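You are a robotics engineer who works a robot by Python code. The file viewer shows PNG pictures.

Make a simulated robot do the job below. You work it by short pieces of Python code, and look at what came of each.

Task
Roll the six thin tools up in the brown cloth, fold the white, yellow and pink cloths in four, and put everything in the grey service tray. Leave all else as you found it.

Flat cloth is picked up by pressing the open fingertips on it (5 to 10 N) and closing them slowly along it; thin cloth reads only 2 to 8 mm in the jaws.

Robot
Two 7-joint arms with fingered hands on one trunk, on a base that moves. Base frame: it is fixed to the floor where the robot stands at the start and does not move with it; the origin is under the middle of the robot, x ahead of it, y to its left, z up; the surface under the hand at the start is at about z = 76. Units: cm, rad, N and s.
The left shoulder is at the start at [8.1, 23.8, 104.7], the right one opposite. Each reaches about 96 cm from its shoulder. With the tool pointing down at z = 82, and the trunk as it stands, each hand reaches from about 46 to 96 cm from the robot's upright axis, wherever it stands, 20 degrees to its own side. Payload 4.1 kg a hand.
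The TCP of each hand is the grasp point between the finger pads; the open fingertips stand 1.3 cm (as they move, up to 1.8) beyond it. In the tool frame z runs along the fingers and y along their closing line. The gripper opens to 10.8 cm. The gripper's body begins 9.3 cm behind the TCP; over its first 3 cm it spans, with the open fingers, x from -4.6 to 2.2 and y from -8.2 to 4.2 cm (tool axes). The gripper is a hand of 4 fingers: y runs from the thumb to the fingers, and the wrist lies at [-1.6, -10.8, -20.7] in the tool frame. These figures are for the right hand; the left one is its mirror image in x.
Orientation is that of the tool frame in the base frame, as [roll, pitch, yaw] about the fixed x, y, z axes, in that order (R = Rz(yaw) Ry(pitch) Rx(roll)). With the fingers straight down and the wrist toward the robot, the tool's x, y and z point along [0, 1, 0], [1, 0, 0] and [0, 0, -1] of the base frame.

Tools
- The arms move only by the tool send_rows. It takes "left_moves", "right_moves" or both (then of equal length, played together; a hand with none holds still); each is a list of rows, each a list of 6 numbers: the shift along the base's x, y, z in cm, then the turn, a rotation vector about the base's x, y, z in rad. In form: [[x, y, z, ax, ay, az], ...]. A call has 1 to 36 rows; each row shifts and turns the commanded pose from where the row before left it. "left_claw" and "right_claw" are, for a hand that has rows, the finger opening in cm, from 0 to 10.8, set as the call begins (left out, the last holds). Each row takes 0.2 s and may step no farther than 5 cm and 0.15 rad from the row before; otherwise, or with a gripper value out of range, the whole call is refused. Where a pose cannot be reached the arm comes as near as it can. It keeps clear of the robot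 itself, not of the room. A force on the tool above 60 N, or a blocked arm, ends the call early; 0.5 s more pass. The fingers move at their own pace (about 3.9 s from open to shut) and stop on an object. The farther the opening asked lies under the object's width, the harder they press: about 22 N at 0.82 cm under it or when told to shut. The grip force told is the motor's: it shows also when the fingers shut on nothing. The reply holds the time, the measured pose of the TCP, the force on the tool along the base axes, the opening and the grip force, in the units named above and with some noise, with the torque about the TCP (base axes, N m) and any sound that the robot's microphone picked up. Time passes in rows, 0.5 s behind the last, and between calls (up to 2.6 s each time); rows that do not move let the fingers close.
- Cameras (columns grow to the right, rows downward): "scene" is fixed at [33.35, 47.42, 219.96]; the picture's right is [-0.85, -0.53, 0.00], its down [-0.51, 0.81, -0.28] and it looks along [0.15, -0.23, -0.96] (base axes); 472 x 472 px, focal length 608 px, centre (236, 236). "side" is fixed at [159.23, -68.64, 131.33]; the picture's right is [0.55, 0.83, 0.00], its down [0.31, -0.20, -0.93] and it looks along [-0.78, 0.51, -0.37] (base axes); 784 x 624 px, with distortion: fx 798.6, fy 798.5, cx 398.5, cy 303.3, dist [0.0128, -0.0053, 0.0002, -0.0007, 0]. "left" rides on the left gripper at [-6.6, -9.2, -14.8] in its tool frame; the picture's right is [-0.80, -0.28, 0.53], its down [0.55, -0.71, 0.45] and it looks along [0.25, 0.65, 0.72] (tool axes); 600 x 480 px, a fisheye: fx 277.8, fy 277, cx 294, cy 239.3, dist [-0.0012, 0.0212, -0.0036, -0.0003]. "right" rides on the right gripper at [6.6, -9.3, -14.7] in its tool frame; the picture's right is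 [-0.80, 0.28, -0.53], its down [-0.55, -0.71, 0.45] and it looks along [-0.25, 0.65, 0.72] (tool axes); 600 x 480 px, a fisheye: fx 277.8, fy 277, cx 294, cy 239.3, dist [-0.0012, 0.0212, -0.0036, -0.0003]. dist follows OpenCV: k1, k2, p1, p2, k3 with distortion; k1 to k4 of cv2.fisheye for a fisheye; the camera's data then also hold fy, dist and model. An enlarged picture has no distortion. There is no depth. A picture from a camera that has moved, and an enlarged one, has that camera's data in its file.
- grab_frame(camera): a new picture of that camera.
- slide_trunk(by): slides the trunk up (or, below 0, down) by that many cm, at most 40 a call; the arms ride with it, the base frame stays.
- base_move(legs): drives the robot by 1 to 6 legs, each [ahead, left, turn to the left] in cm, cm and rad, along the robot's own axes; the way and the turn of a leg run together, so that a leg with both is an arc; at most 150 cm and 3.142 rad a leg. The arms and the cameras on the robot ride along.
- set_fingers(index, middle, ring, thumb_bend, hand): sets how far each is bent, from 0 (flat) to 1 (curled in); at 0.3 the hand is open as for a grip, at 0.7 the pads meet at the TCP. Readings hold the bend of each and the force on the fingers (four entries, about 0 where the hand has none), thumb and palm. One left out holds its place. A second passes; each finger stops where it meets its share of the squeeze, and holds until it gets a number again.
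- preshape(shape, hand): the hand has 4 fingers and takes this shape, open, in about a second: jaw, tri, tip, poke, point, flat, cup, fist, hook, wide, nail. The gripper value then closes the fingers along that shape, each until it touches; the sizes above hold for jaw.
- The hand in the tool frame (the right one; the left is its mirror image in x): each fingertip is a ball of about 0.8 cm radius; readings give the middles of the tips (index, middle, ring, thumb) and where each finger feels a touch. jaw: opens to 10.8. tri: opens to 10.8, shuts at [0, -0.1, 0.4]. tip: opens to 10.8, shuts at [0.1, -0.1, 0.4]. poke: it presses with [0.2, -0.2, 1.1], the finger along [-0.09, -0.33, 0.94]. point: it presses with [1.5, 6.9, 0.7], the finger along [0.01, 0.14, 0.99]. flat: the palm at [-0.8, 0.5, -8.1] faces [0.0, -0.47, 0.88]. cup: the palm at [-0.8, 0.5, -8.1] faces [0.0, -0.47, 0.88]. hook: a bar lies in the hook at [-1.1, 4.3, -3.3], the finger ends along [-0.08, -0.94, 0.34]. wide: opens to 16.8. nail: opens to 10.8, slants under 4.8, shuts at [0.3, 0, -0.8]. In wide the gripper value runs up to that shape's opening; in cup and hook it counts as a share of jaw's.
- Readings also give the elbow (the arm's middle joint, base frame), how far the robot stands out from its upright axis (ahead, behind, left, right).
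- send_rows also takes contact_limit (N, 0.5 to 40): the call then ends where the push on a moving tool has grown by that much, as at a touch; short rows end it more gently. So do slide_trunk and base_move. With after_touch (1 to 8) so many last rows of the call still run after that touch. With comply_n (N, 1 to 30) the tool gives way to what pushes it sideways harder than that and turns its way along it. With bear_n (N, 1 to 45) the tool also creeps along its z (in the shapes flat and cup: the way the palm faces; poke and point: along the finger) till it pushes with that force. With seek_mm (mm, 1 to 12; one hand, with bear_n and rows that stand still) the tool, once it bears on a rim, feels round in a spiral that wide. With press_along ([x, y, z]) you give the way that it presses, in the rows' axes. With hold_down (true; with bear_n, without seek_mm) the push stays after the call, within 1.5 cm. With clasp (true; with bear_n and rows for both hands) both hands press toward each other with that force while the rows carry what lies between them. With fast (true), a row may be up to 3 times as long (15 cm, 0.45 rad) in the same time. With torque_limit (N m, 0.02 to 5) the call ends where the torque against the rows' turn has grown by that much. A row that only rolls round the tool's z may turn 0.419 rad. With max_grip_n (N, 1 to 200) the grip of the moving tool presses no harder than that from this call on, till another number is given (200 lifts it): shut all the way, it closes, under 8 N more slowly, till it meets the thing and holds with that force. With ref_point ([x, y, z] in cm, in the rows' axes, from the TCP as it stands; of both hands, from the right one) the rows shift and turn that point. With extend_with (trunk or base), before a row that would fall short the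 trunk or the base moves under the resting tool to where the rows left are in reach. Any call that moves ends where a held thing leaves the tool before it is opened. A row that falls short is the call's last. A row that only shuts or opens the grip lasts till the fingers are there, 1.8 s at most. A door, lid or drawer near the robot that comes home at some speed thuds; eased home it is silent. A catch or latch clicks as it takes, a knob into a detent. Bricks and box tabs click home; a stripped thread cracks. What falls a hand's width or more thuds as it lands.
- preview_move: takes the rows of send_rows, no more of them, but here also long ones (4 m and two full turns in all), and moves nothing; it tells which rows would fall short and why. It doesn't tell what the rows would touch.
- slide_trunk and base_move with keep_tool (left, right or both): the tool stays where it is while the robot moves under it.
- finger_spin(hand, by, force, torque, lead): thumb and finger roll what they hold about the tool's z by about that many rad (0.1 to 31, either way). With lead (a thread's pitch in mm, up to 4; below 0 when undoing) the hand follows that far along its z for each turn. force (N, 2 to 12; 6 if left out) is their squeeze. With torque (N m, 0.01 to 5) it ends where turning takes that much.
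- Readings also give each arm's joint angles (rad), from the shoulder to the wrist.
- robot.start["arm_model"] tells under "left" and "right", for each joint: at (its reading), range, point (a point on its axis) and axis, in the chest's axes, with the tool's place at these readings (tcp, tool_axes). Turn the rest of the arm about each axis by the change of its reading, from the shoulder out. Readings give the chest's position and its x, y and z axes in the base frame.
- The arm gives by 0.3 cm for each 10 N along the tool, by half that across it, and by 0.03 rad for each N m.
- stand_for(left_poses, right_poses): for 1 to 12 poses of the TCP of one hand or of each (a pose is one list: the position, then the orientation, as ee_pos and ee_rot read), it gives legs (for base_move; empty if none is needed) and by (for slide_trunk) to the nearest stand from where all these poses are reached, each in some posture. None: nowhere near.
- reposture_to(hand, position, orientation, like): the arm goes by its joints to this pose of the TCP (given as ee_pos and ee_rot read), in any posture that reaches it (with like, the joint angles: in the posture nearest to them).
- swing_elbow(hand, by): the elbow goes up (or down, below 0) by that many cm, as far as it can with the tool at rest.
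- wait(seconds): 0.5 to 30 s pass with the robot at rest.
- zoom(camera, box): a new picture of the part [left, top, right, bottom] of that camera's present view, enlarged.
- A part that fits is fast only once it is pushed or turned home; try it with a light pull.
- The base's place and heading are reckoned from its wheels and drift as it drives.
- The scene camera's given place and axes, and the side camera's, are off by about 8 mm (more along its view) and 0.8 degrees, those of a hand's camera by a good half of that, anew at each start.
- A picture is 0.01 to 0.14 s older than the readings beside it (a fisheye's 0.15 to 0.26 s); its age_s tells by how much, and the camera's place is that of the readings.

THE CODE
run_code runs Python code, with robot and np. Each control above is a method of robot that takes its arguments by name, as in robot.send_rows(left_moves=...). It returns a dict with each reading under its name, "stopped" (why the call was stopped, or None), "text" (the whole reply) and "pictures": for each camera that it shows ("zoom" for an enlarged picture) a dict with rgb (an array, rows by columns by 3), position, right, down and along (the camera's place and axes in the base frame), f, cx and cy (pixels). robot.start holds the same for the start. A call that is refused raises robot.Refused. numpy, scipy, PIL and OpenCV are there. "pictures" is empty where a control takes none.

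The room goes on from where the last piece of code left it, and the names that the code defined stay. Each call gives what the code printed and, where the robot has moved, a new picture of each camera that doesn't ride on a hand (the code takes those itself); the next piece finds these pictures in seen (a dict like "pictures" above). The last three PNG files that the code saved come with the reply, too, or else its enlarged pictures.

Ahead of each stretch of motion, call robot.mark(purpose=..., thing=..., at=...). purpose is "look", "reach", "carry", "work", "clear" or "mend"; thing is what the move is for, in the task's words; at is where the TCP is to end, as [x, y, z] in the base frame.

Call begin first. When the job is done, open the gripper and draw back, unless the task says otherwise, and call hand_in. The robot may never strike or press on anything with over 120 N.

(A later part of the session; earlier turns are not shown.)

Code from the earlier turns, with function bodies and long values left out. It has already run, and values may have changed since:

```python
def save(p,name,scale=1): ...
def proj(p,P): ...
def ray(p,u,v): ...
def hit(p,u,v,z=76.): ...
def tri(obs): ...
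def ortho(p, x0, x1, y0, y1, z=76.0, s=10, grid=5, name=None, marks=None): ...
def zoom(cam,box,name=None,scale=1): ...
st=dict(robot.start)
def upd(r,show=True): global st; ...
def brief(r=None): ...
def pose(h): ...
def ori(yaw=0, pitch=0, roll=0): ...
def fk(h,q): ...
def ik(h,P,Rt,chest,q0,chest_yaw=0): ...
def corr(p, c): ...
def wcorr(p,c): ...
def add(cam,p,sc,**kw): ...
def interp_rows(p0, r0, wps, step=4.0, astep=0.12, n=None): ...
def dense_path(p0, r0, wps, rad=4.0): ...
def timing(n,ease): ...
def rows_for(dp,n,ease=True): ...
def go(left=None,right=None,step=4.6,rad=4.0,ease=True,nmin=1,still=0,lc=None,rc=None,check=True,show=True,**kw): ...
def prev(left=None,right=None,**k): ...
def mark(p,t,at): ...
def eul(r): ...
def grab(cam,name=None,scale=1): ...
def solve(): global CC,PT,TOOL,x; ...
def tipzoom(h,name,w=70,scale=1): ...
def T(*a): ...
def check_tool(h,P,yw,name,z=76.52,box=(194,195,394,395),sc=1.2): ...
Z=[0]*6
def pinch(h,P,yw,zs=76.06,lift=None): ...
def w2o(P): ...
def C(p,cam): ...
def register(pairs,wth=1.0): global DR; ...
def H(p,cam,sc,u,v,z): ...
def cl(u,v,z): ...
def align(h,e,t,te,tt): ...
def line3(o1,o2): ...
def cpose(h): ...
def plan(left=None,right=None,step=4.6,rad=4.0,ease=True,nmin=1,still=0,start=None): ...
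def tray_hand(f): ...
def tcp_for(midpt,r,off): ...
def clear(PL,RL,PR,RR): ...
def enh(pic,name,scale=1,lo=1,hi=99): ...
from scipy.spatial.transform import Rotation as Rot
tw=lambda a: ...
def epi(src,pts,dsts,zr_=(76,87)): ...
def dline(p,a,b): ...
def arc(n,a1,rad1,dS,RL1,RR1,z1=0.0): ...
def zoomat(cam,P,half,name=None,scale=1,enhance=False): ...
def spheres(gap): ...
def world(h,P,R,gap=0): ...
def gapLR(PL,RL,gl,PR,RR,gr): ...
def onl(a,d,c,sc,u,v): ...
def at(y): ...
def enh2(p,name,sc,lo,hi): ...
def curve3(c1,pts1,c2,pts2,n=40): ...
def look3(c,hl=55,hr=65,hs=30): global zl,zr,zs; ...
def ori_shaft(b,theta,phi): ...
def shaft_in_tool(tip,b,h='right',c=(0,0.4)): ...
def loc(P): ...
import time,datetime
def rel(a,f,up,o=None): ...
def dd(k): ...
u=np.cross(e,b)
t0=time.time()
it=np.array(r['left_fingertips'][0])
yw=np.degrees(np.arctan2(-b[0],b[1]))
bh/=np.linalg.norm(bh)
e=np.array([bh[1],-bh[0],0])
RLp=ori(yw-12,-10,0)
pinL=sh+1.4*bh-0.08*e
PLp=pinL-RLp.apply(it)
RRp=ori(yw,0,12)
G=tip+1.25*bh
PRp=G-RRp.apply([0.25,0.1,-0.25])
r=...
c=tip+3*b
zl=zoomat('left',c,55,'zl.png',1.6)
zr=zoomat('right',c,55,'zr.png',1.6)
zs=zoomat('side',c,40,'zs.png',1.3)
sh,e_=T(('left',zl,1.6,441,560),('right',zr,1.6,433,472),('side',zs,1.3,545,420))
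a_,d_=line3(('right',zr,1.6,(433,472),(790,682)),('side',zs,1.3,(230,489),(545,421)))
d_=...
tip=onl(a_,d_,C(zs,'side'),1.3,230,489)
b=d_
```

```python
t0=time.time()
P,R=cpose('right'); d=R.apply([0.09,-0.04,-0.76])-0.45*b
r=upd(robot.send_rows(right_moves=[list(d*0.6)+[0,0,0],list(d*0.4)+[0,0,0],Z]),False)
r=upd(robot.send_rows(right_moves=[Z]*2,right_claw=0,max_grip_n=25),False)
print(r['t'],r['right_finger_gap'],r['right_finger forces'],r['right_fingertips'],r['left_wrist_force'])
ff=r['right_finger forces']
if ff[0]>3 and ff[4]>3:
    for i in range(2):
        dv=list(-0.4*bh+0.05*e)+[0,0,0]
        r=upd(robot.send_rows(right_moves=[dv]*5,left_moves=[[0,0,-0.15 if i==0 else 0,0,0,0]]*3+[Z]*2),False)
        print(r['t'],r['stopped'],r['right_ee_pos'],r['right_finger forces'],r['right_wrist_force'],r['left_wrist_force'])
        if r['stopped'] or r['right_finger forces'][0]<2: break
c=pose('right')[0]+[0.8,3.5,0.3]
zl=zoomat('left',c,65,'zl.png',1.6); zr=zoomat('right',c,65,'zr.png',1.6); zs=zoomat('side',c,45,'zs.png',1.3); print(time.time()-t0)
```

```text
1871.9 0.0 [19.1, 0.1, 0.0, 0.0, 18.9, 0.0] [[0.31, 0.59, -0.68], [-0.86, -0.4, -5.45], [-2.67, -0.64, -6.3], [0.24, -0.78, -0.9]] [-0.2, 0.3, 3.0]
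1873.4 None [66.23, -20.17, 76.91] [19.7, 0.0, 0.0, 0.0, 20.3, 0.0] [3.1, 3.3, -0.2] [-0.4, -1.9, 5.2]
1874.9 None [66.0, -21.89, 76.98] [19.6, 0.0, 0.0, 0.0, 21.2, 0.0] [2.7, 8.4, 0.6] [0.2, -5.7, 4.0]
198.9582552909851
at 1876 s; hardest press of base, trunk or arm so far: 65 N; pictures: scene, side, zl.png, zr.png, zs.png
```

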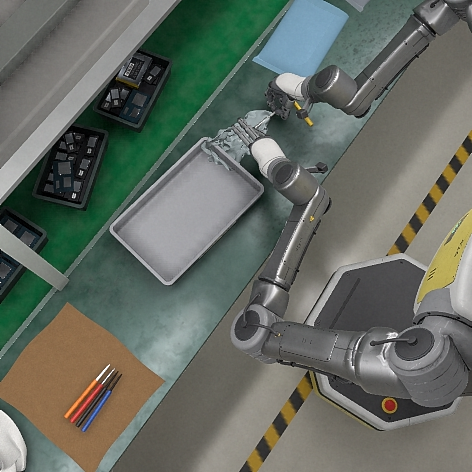

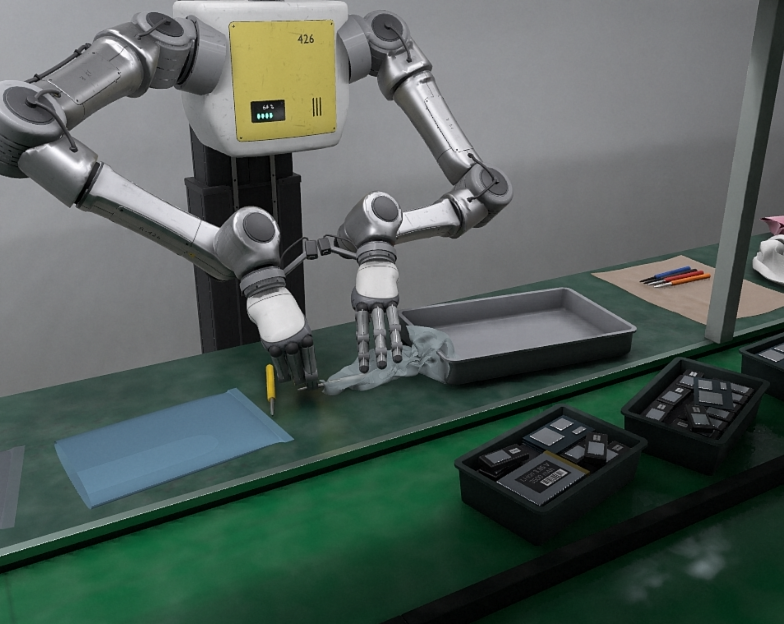

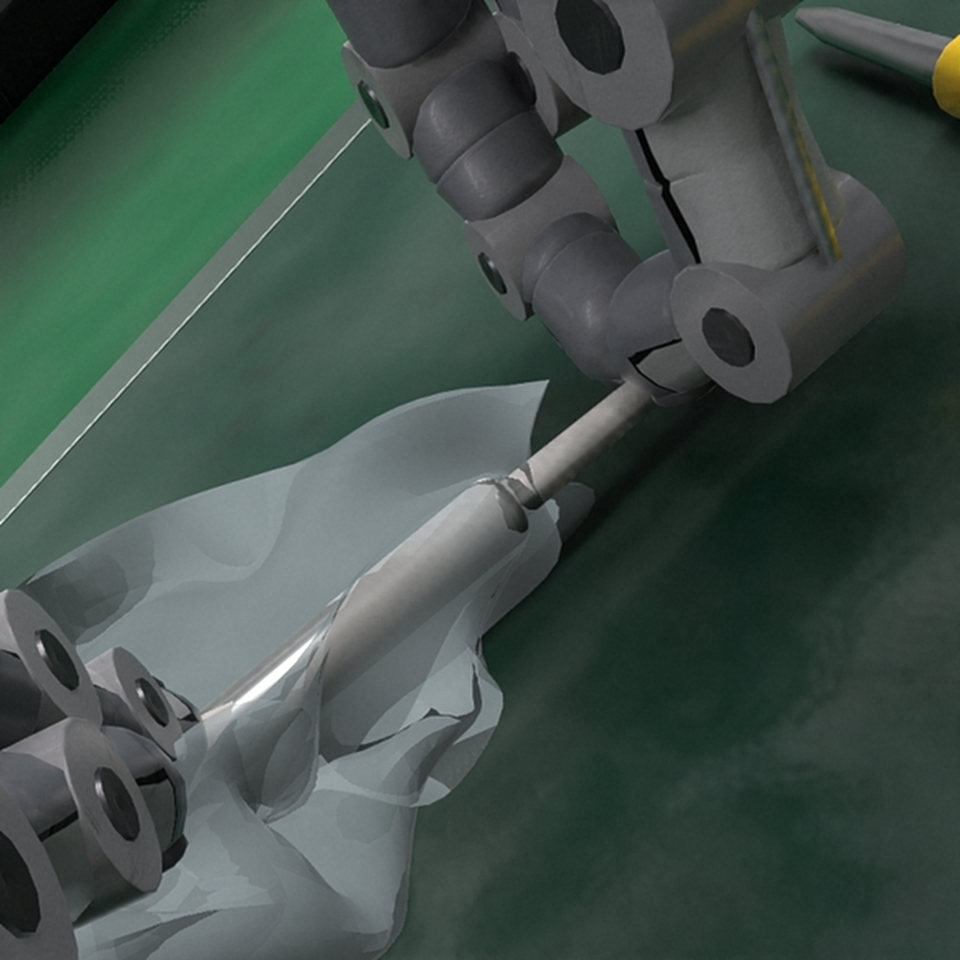

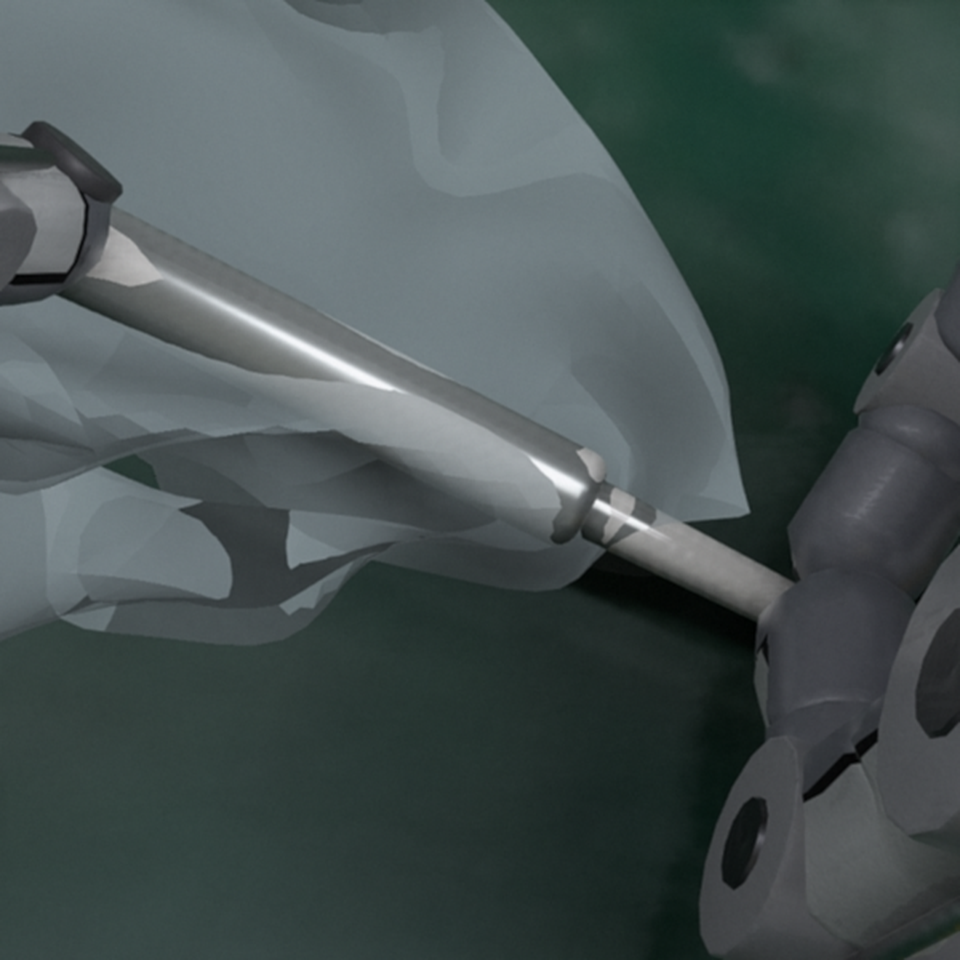

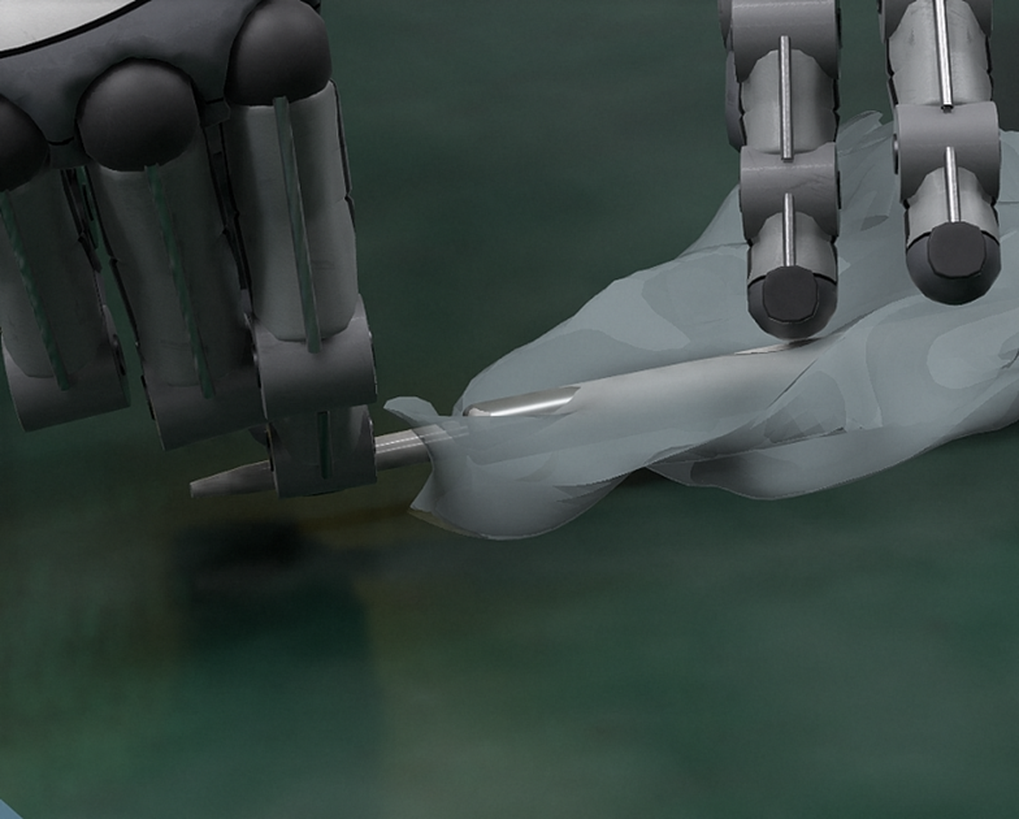

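```python
t0=time.time()
P,R=cpose('right'); PL,RL=cpose('left')
sh_t=R.inv().apply(T(('left',zl,1.6,508,497),('right',zr,1.6,590,505),('side',zs,1.3,465,428))[0]-pose('right')[0]); print('shoulder in tool',sh_t)
Pn=P+2.0*bh; shn=Pn+R.apply(sh_t); print(shn)
for yw_,rl in((-45,-15),(-50,-20),(-40,-22),(-55,-15)):
    RLp=ori(yw_,0,rl); PLp=shn+1.3*bh; print(yw_,rl,gapLR(PLp,RLp,4,Pn,R,0),gapLR(PLp+[0,0,2.5]-bh,RLp,0,Pn,R,0))
RLp=ori(-48,0,-20); PLp=shn+1.3*bh
r=go(right=[(Pn,R)],left=[(PL+[0,0,0.3],RL),(PL+[0,1,6],RL),(PLp+[0,3,9],RLp)],step=3,show=False,check=False)
print(r['t'],r['right_finger forces'],r['right_wrist_force'])
r=upd(robot.preshape(shape='nail',hand='left'),False)
r=go(left=[(PLp+[0,1,4.5],RLp)],step=1.0,nmin=8,lc=4.0,show=False,check=False); print(r['t'],r['left_finger_gap'],r['left_fingertips'],r['right_finger forces'])
c=shn+0.5*bh
zl=zoomat('left',c,55,'zl.png',1.6); zr=zoomat('right',c,65,'zr.png',1.6); zs=zoomat('side',c,45,'zs.png',1.3); print(time.time()-t0)
```

```text
shoulder in tool [ 2.77446951 -0.11002562  0.45586541]
[ 67.13117422 -17.21642794  77.14      ]
-45 -15 (-0.7, 15, 15) (-0.4, 15, 15)
-50 -20 (-0.1, 2, 2) (0.1, 2, 3)
-40 -22 (0.3, 15, 15) (0.5, 15, 15)
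-55 -15 (-0.8, 2, 2) (-0.4, 2, 3)
1880.1 [20.0, 0.1, 0.0, 0.0, 19.5, 0.0] [1.2, -3.0, -1.2]
1883.4 4.14 [[-0.11, 2.82, -0.75], [0.92, -0.45, -5.11], [2.68, -0.84, -5.91], [0.09, -2.9, -0.94]] [20.0, 0.0, 0.0, 0.1, 19.5, 0.0]
122.14756488800049
at 1884 s; hardest press of base, trunk or arm so far: 65 N; pictures: scene, side, zl.png, zr.png, zs.png
```

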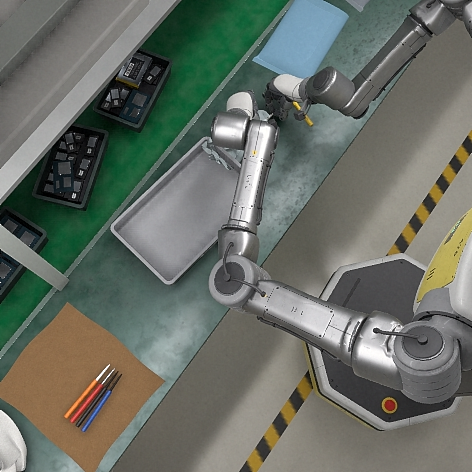

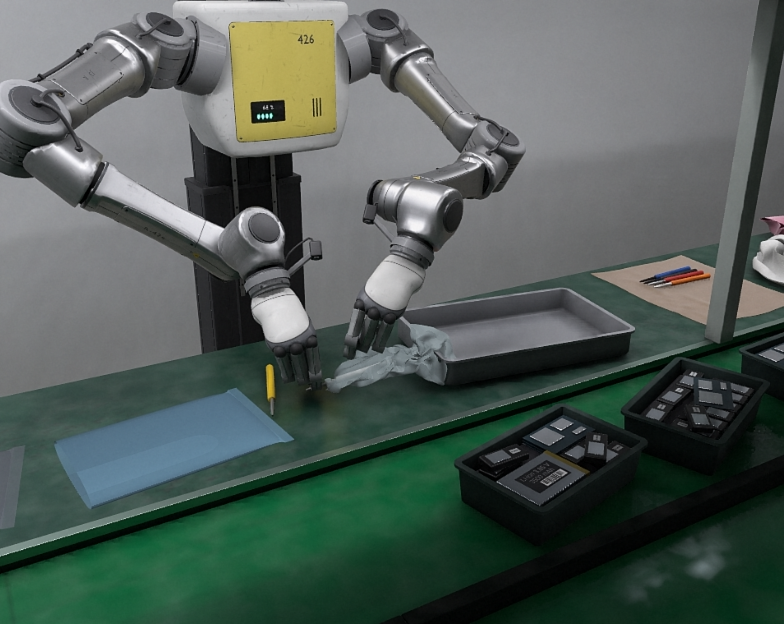

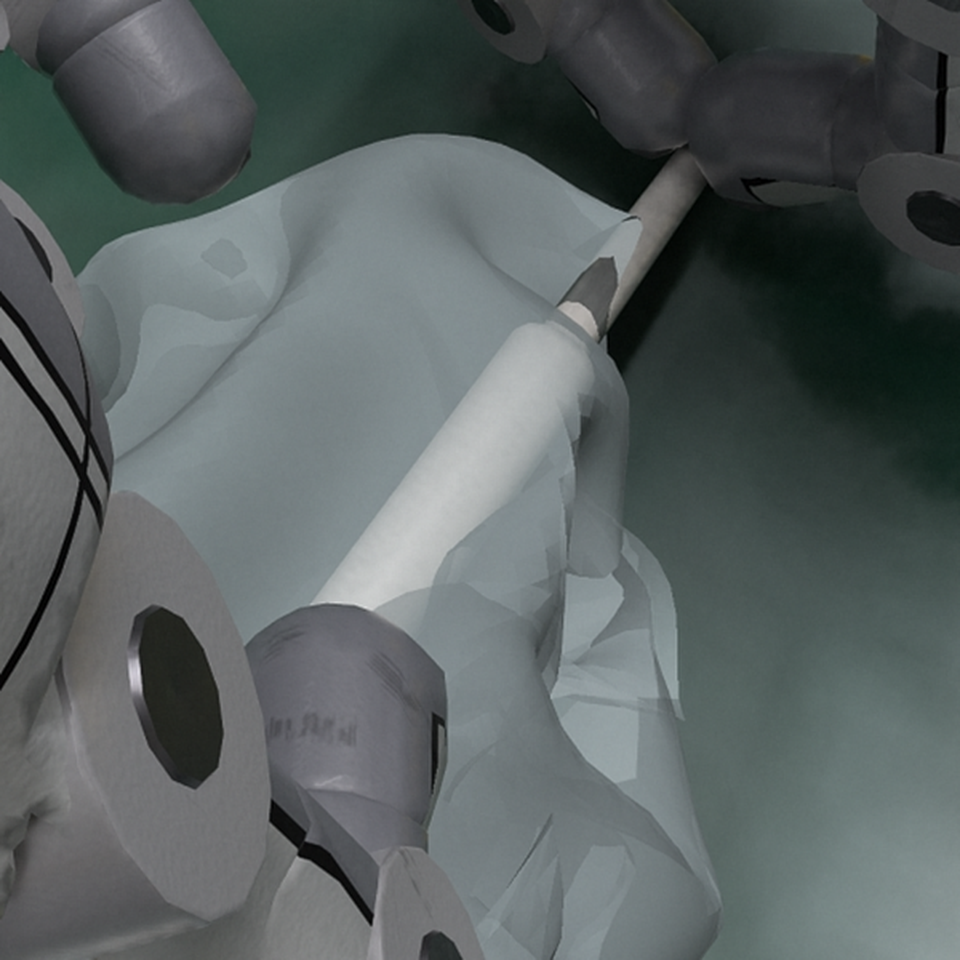

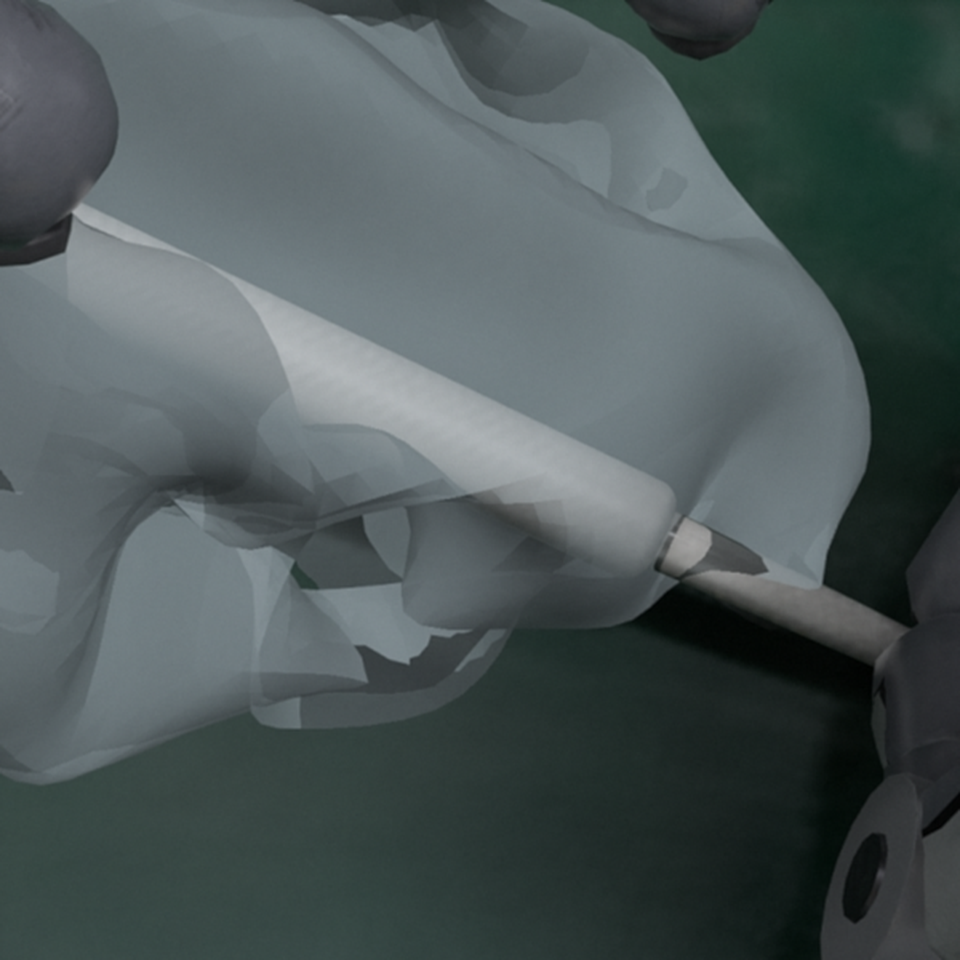

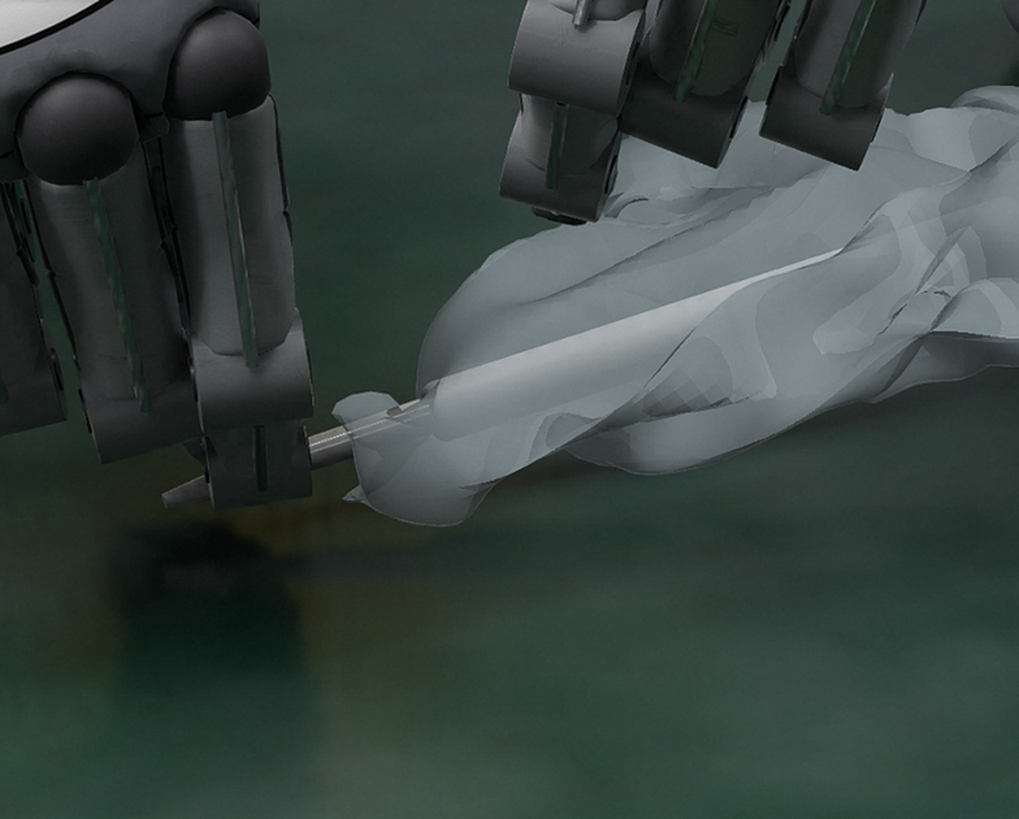

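```python
sh,e_=T(('left',zl,1.6,565,340),('right',zr,1.6,668,535),('side',zs,1.3,432,408)); print(sh,e_)
a_,d_=line3(('right',zr,1.6,(668,535),(280,350)),('side',zs,1.3,(165,499),(700,318)))
if d_[1]<0: d_=-d_
b=d_; print(b,sh+10.4*b); e=np.cross(b,[0,0,1.]); e/=np.linalg.norm(e); u=np.cross(e,b); bh=np.cross([0,0,1.],e)
for nm,obs in dict(patch=[('left',zl,1.6,225,258),('right',zr,1.6,665,188)],tab=[('left',zl,1.6,640,220),('right',zr,1.6,820,587),('side',zs,1.3,334,410)],crease=[('left',zl,1.6,285,275),('right',zr,1.6,610,200)],kink=[('left',zl,1.6,550,690),('right',zr,1.6,180,497)],nf=[('left',zl,1.6,568,570),('right',zr,1.6,405,600)]).items():
    X,e_=T(*obs); d=X-sh; print(nm,X,e_,'rel',np.round([d@b,d@e,d@u],2))
PR,RR=pose('right')
for yw_ in(-25,-35,-45,-60):
  for rl in(-20,-28,-35):
    for pt in (0,-10):
      RLp=ori(yw_,pt,rl); PLp=sh+1.4*b+0.3*e+0.2*u; print(yw_,rl,pt,gapLR(PLp,RLp,4,PR,RR,0),gapLR(PLp+[0,0,2.2]-0.8*e-0.3*bh,RLp,0,PR,RR,0))
```

```text
[ 66.69 -18.09  77.4 ] [0.06 0.07 0.13]
plane angle 89.0
[0.1632355  0.97367327 0.15910545] [68.3876492  -7.96379804 79.05469667]
patch [ 70.11 -17.41  78.38] [0.03 0.03] rel [1.38 3.26 0.77]
tab [ 66.35 -19.61  77.63] [0.02 0.05 0.07] rel [-1.5  -0.08  0.47]
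crease [ 68.79 -16.85  79.64] [0.08 0.08] rel [1.91 1.87 1.96]
kink [ 65.03 -14.11  79.28] [0.02 0.02] rel [ 3.9  -2.3   1.28]
nf [ 65.85 -15.98  76.73] [0.07 0.07] rel [ 1.81 -1.18 -0.97]
-25 -20 0 (-1.7, 15, 15) (-0.1, 15, 15)
-25 -20 -10 (-0.3, 15, 15) (0.4, 15, 15)
-25 -28 0 (0.3, 15, 15) (1.1, 15, 15)
-25 -28 -10 (1.2, 15, 15) (1.5, 15, 15)
-25 -35 0 (2.1, 15, 15) (2.5, 15, 15)
-25 -35 -10 (2.5, 0, 1) (2.9, 15, 15)
-35 -20 0 (-0.3, 15, 15) (0.7, 15, 15)
-35 -20 -10 (1.1, 15, 15) (1.4, 15, 15)
-35 -28 0 (1.8, 15, 15) (2.3, 15, 15)
-35 -28 -10 (1.8, 1, 2) (2.8, 15, 15)
-35 -35 0 (2.1, 0, 1) (2.8, 1, 2)
-35 -35 -10 (2.0, 1, 2) (3.1, 1, 2)
-45 -20 0 (1.0, 2, 2) (1.8, 2, 3)
-45 -20 -10 (1.1, 1, 2) (2.4, 2, 3)
-45 -28 0 (1.3, 1, 1) (2.1, 2, 3)
-45 -28 -10 (1.2, 1, 2) (2.7, 2, 3)
-45 -35 0 (1.4, 1, 1) (2.5, 2, 3)
-45 -35 -10 (1.4, 1, 2) (2.9, 1, 2)
-60 -20 0 (-0.2, 2, 2) (1.1, 2, 3)
-60 -20 -10 (0.5, 1, 2) (2.0, 2, 3)
-60 -28 0 (0.2, 2, 2) (1.3, 2, 3)
-60 -28 -10 (0.5, 1, 2) (2.1, 2, 3)
-60 -35 0 (0.4, 1, 1) (1.5, 2, 3)
-60 -35 -10 (0.6, 1, 2) (2.2, 2, 3)
at 1884 s; hardest press of base, trunk or arm so far: 65 N; pictures: none, as the robot has not moved
```

```python
t0=time.time()
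RLp=ori(-35,2,-28); M=sh+1.6*b+1.2*e+0.65*u; PLp=M-RLp.apply([-0.2,0,0.05]); print(PLp,gapLR(PLp,RLp,4,PR,RR,0))
mark('mend','top film of the sleeve over the silver tool',PLp)
r=go(left=[(PLp+[0,0.3,2],RLp),(PLp,RLp)],step=1.6,rad=1,show=False,check=False)
r=upd(robot.send_rows(left_moves=[Z]*8,left_claw=0,max_grip_n=25),False); print(r['t'],r['left_finger_gap'],r['left_finger forces'],r['left_wrist_force'],r['right_finger forces'])
P2=PLp+1.9*u-2.0*e-0.8*b; print(gapLR(P2,RLp,0,PR,RR,0))
r=go(left=[(PLp+1.0*u-0.6*e-0.6*b,RLp),(P2,RLp)],step=0.9,rad=0.5,show=False,check=False)
print(r['t'],r['left_wrist_force'],r['right_wrist_force'],r['right_finger forces'])
c=sh+0.3*bh+[0,0,0.5]
zl=zoomat('left',c,55,'zl.png',1.6); zr=zoomat('right',c,55,'zr.png',1.6); zs=zoomat('side',c,36,'zs.png',1.3); print(time.time()-t0)
```

```text
[ 68.23089033 -16.66765002  78.24657213] (2.4, 1, 2)
1890.2 0.0 [0.1, 0.0, 0.0, 0.1, 0.1, 0.1] [-0.7, -0.2, 1.5] [20.2, 0.0, 0.0, 0.1, 19.9, 0.0]
(1.9, 15, 15)
1891.8 [1.3, 0.2, 0.1] [0.6, -2.7, -1.2] [20.4, 0.0, 0.1, 0.0, 20.7, 0.1]
175.4528784751892
at 1893 s; hardest press of base, trunk or arm so far: 65 N; pictures: scene, side, zl.png, zr.png, zs.png
```

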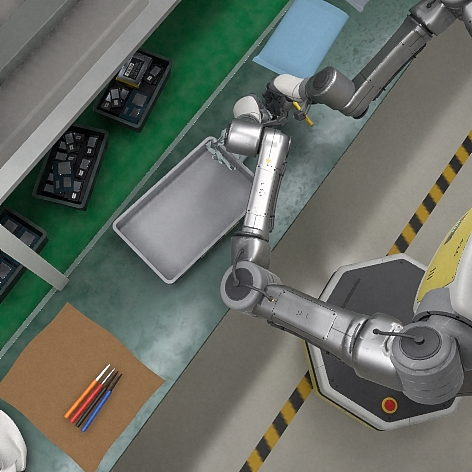

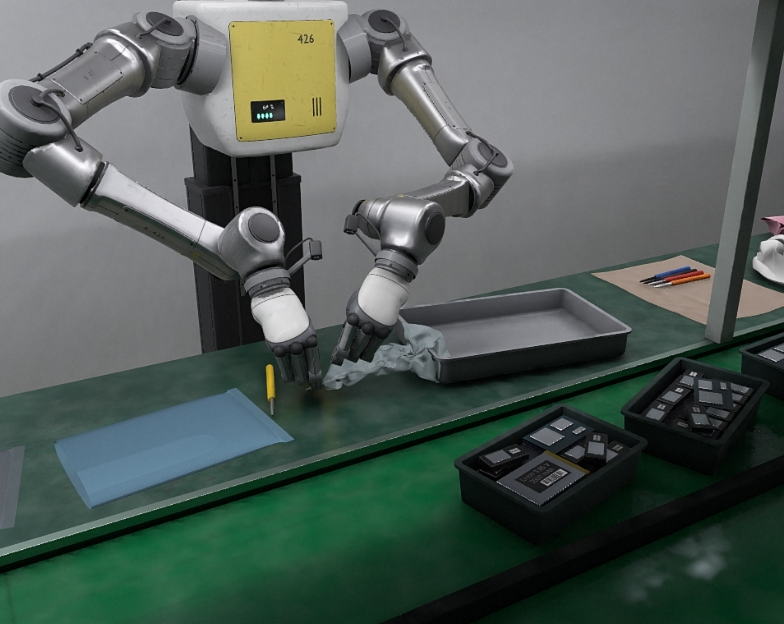

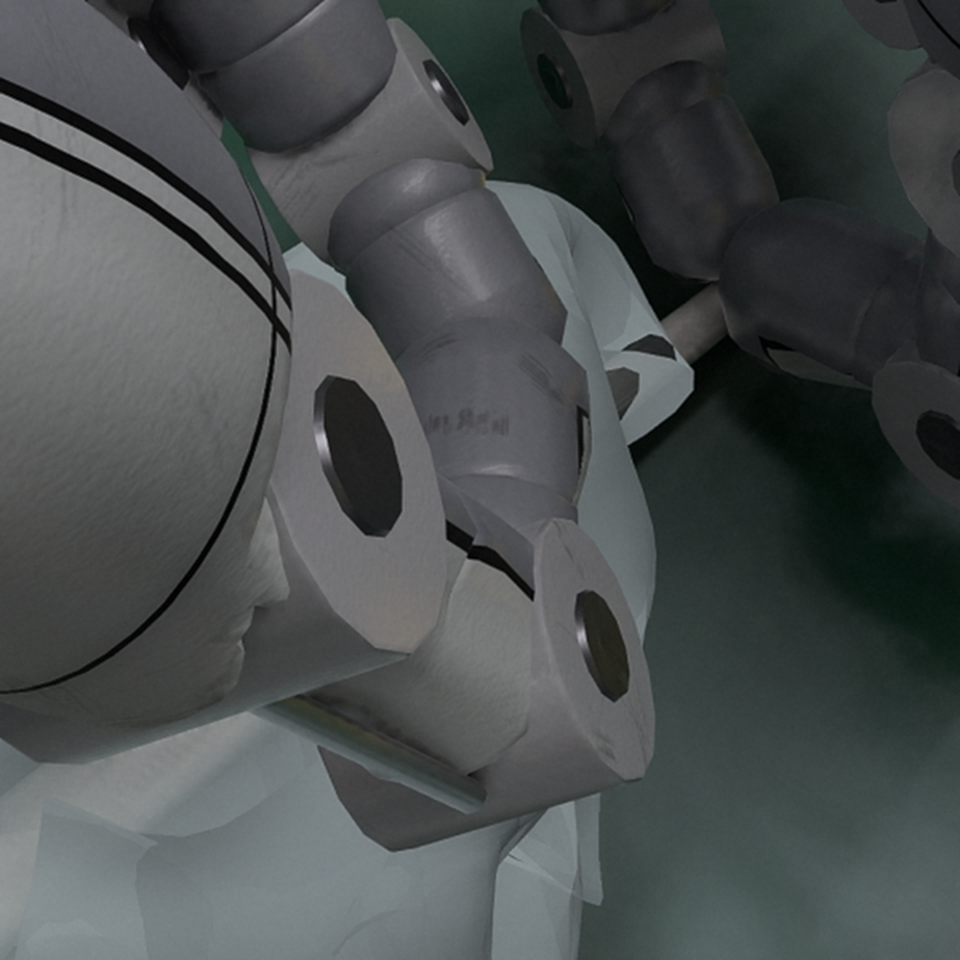

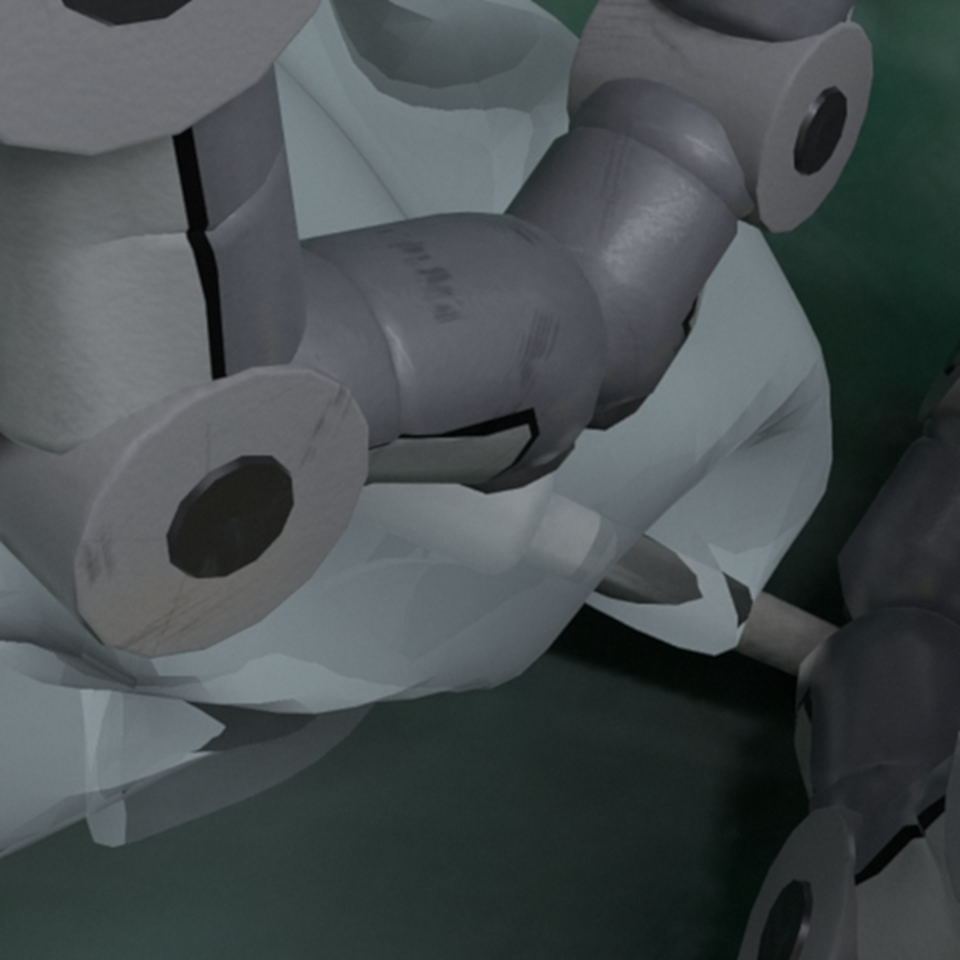

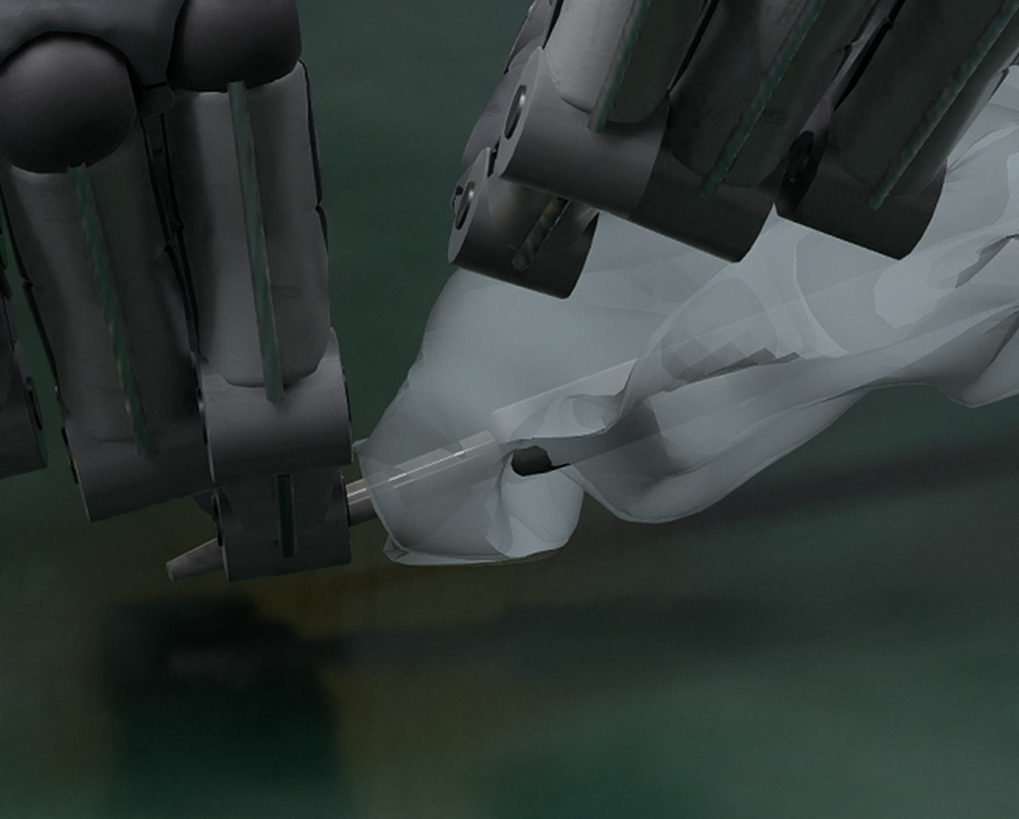

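```python
t0=time.time()
PL,RL=cpose('left'); d=1.0*u-0.25*e+0.1*b
for i in range(2):
    r=upd(robot.send_rows(left_moves=[list(d*0.45)+[0,0,0]]*3),False)
    print(r['t'],r['left_wrist_force'],r['right_wrist_force'],r['right_finger forces'])
    if r['left_wrist_force'][2]<-4.5: break
c=sh+0.0*bh+[0,0,0.8]
zr=zoomat('right',c,55,'zr.png',1.6); zs=zoomat('side',c+[0,2,0],50,'zs.png',1.3); print(time.time()-t0)
```

```text
1896.6 [0.5, -1.3, -3.5] [0.2, -2.3, 0.9] [20.4, 0.0, 0.0, 0.1, 21.7, 0.1]
1897.8 [-0.8, -1.4, -1.3] [1.1, -2.7, -0.7] [20.1, 0.1, 0.0, 0.0, 19.8, 0.0]
116.46057987213135
at 1898 s; hardest press of base, trunk or arm so far: 65 N; pictures: scene, side, zr.png, zs.png
```

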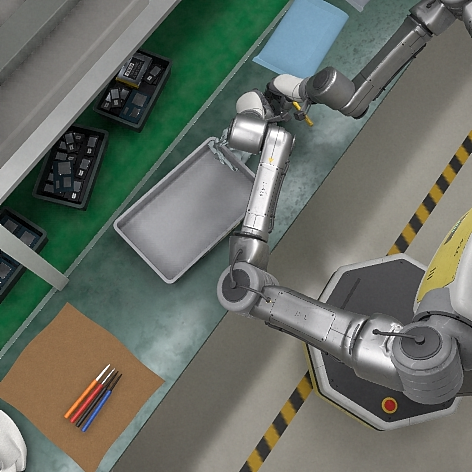

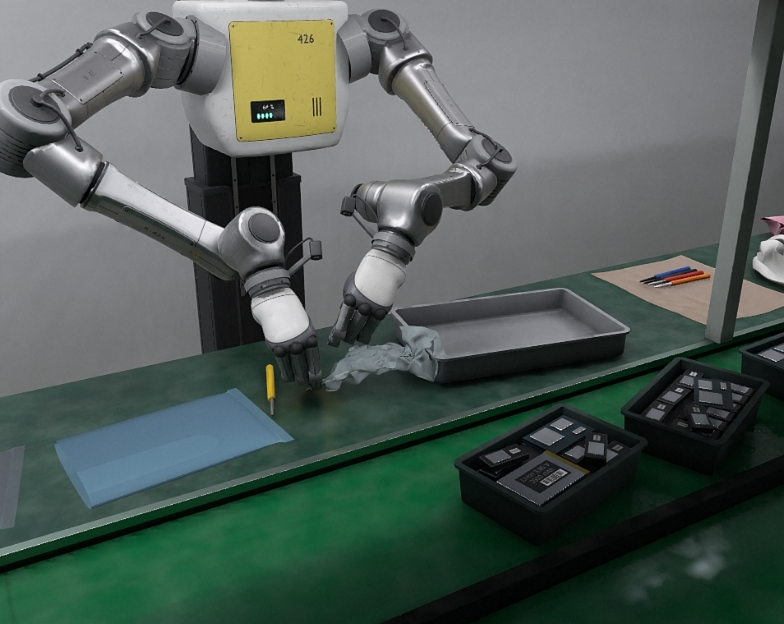

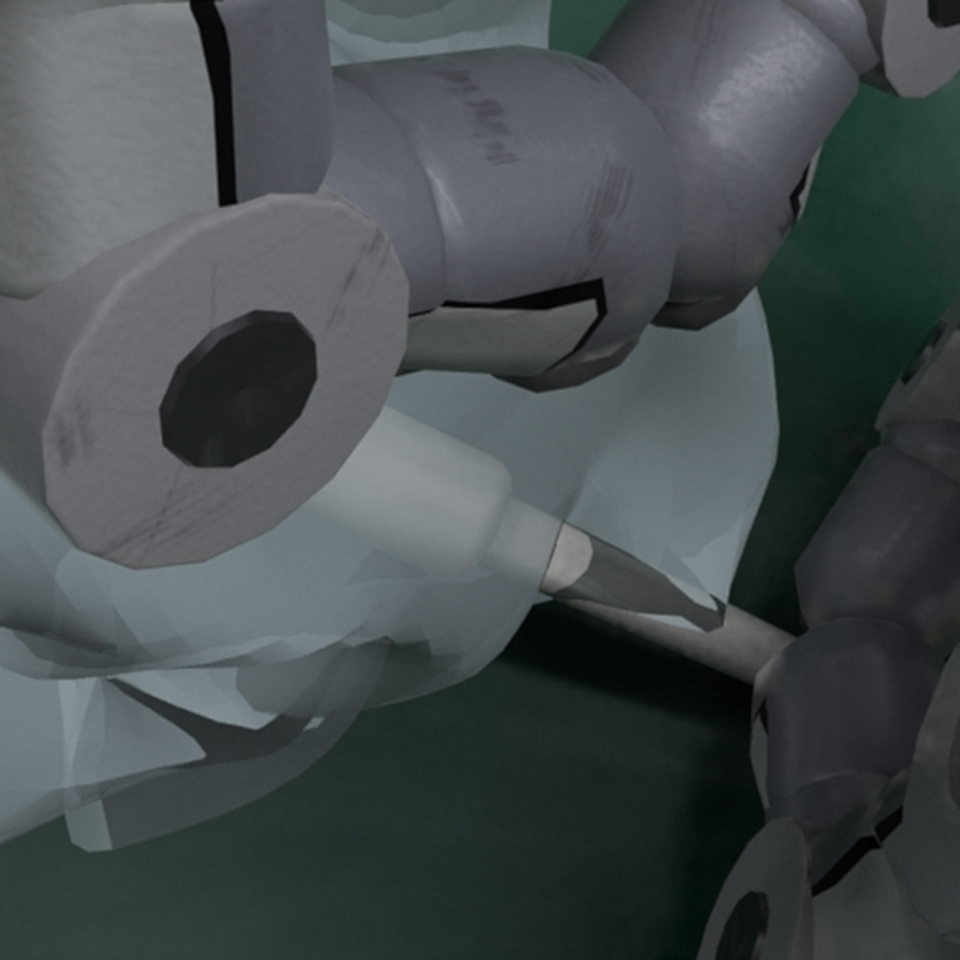

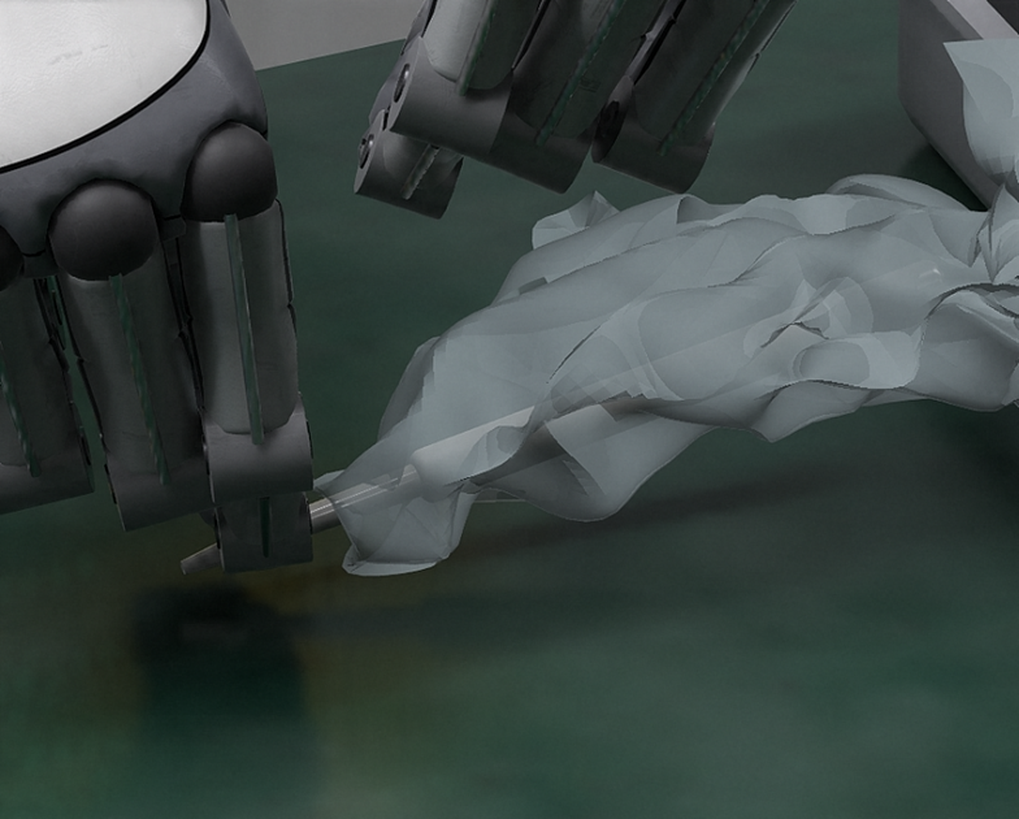

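```python
t0=time.time()
sh,e_=T(('right',zr,1.6,497,522),('side',zs,1.3,415,471)); print(sh,e_)
a_,d_=line3(('right',zr,1.6,(400,472),(780,662)),('side',zs,1.3,(183,566),(520,427)))
if d_[1]<0: d_=-d_
b=d_; print(b,sh+10.4*b); e=np.cross(b,[0,0,1.]); e/=np.linalg.norm(e); u=np.cross(e,b); bh=np.cross([0,0,1.],e)
V1=T(('right',zr,1.6,545,598),('side',zs,1.3,385,500)); 
PR,RR=cpose('right'); G=sh-2.8*b
RLp=ori(-33,0,-30); M=sh+1.7*b+0.1*e+0.72*u; PLp=M-RLp.apply([-0.2,0,0.05])
dR=Rot.from_rotvec(b*np.radians(28)); PR2=G+[0,0,1.0]+dR.apply(PR-G); RR2=dR*RR; print(dR.apply([0,0,-1]).round(2))
P2=PLp+[0,0,1.0]+1.2*u-3.6*e+0.3*b
print(PLp,gapLR(PLp,RLp,4.4,PR,RR,0),gapLR(P2,RLp,0,PR2,RR2,0))
assert gapLR(PLp,RLp,4.4,PR,RR,0)[0]>0.5 and gapLR(P2,RLp,0,PR2,RR2,0)[0]>0.3
PL,RL=cpose('left')
r=go(left=[(PL+[0.3,0.5,0.5],RL),(PLp+[0,0.2,3.2],RLp)],step=1,nmin=7,lc=4.4,show=False,check=False)
r=go(left=[(PLp,RLp)],step=1.4,show=False,check=False)
r=upd(robot.send_rows(left_moves=[Z]*8,left_claw=0,max_grip_n=25),False); print(r['t'],r['left_finger_gap'],r['left_finger forces'],r['left_wrist_force'],r['right_finger forces'])
r=go(left=[(P2,RLp)],right=[(PR2,RR2)],step=0.9,show=False)
print(r['t'],r['left_wrist_force'],r['right_wrist_force'],r['right_finger forces'])
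c=sh+[0,0,1.2]
zl=zoomat('left',c,55,'zl.png',1.6); zr=zoomat('right',c,55,'zr.png',1.6); zs=zoomat('side',c,40,'zs.png',1.3); print(time.time()-t0)
```

```text
[ 66.6  -18.1   77.57] [0.04 0.04]
plane angle 90.0
[0.1431045  0.96444873 0.22217056] [68.08828675 -8.06973326 79.88057387]
[-0.46  0.04 -0.89]
[ 67.02666672 -16.46711612  78.59299686] (2.1, 1, 2) (3.1, 1, 6)
1906.0 0.0 [0.0, 0.0, 0.1, 0.0, 0.0, 0.0] [-0.4, -0.3, 2.4] [19.9, 0.0, 0.0, 0.0, 19.5, 0.0]
1908.5 [3.7, -1.0, -1.9] [-0.9, -2.7, 1.5] [18.3, 0.1, 0.0, 0.0, 21.8, 0.1]
169.1360580921173
at 1910 s; hardest press of base, trunk or arm so far: 65 N; pictures: scene, side, zl.png, zr.png, zs.png
```

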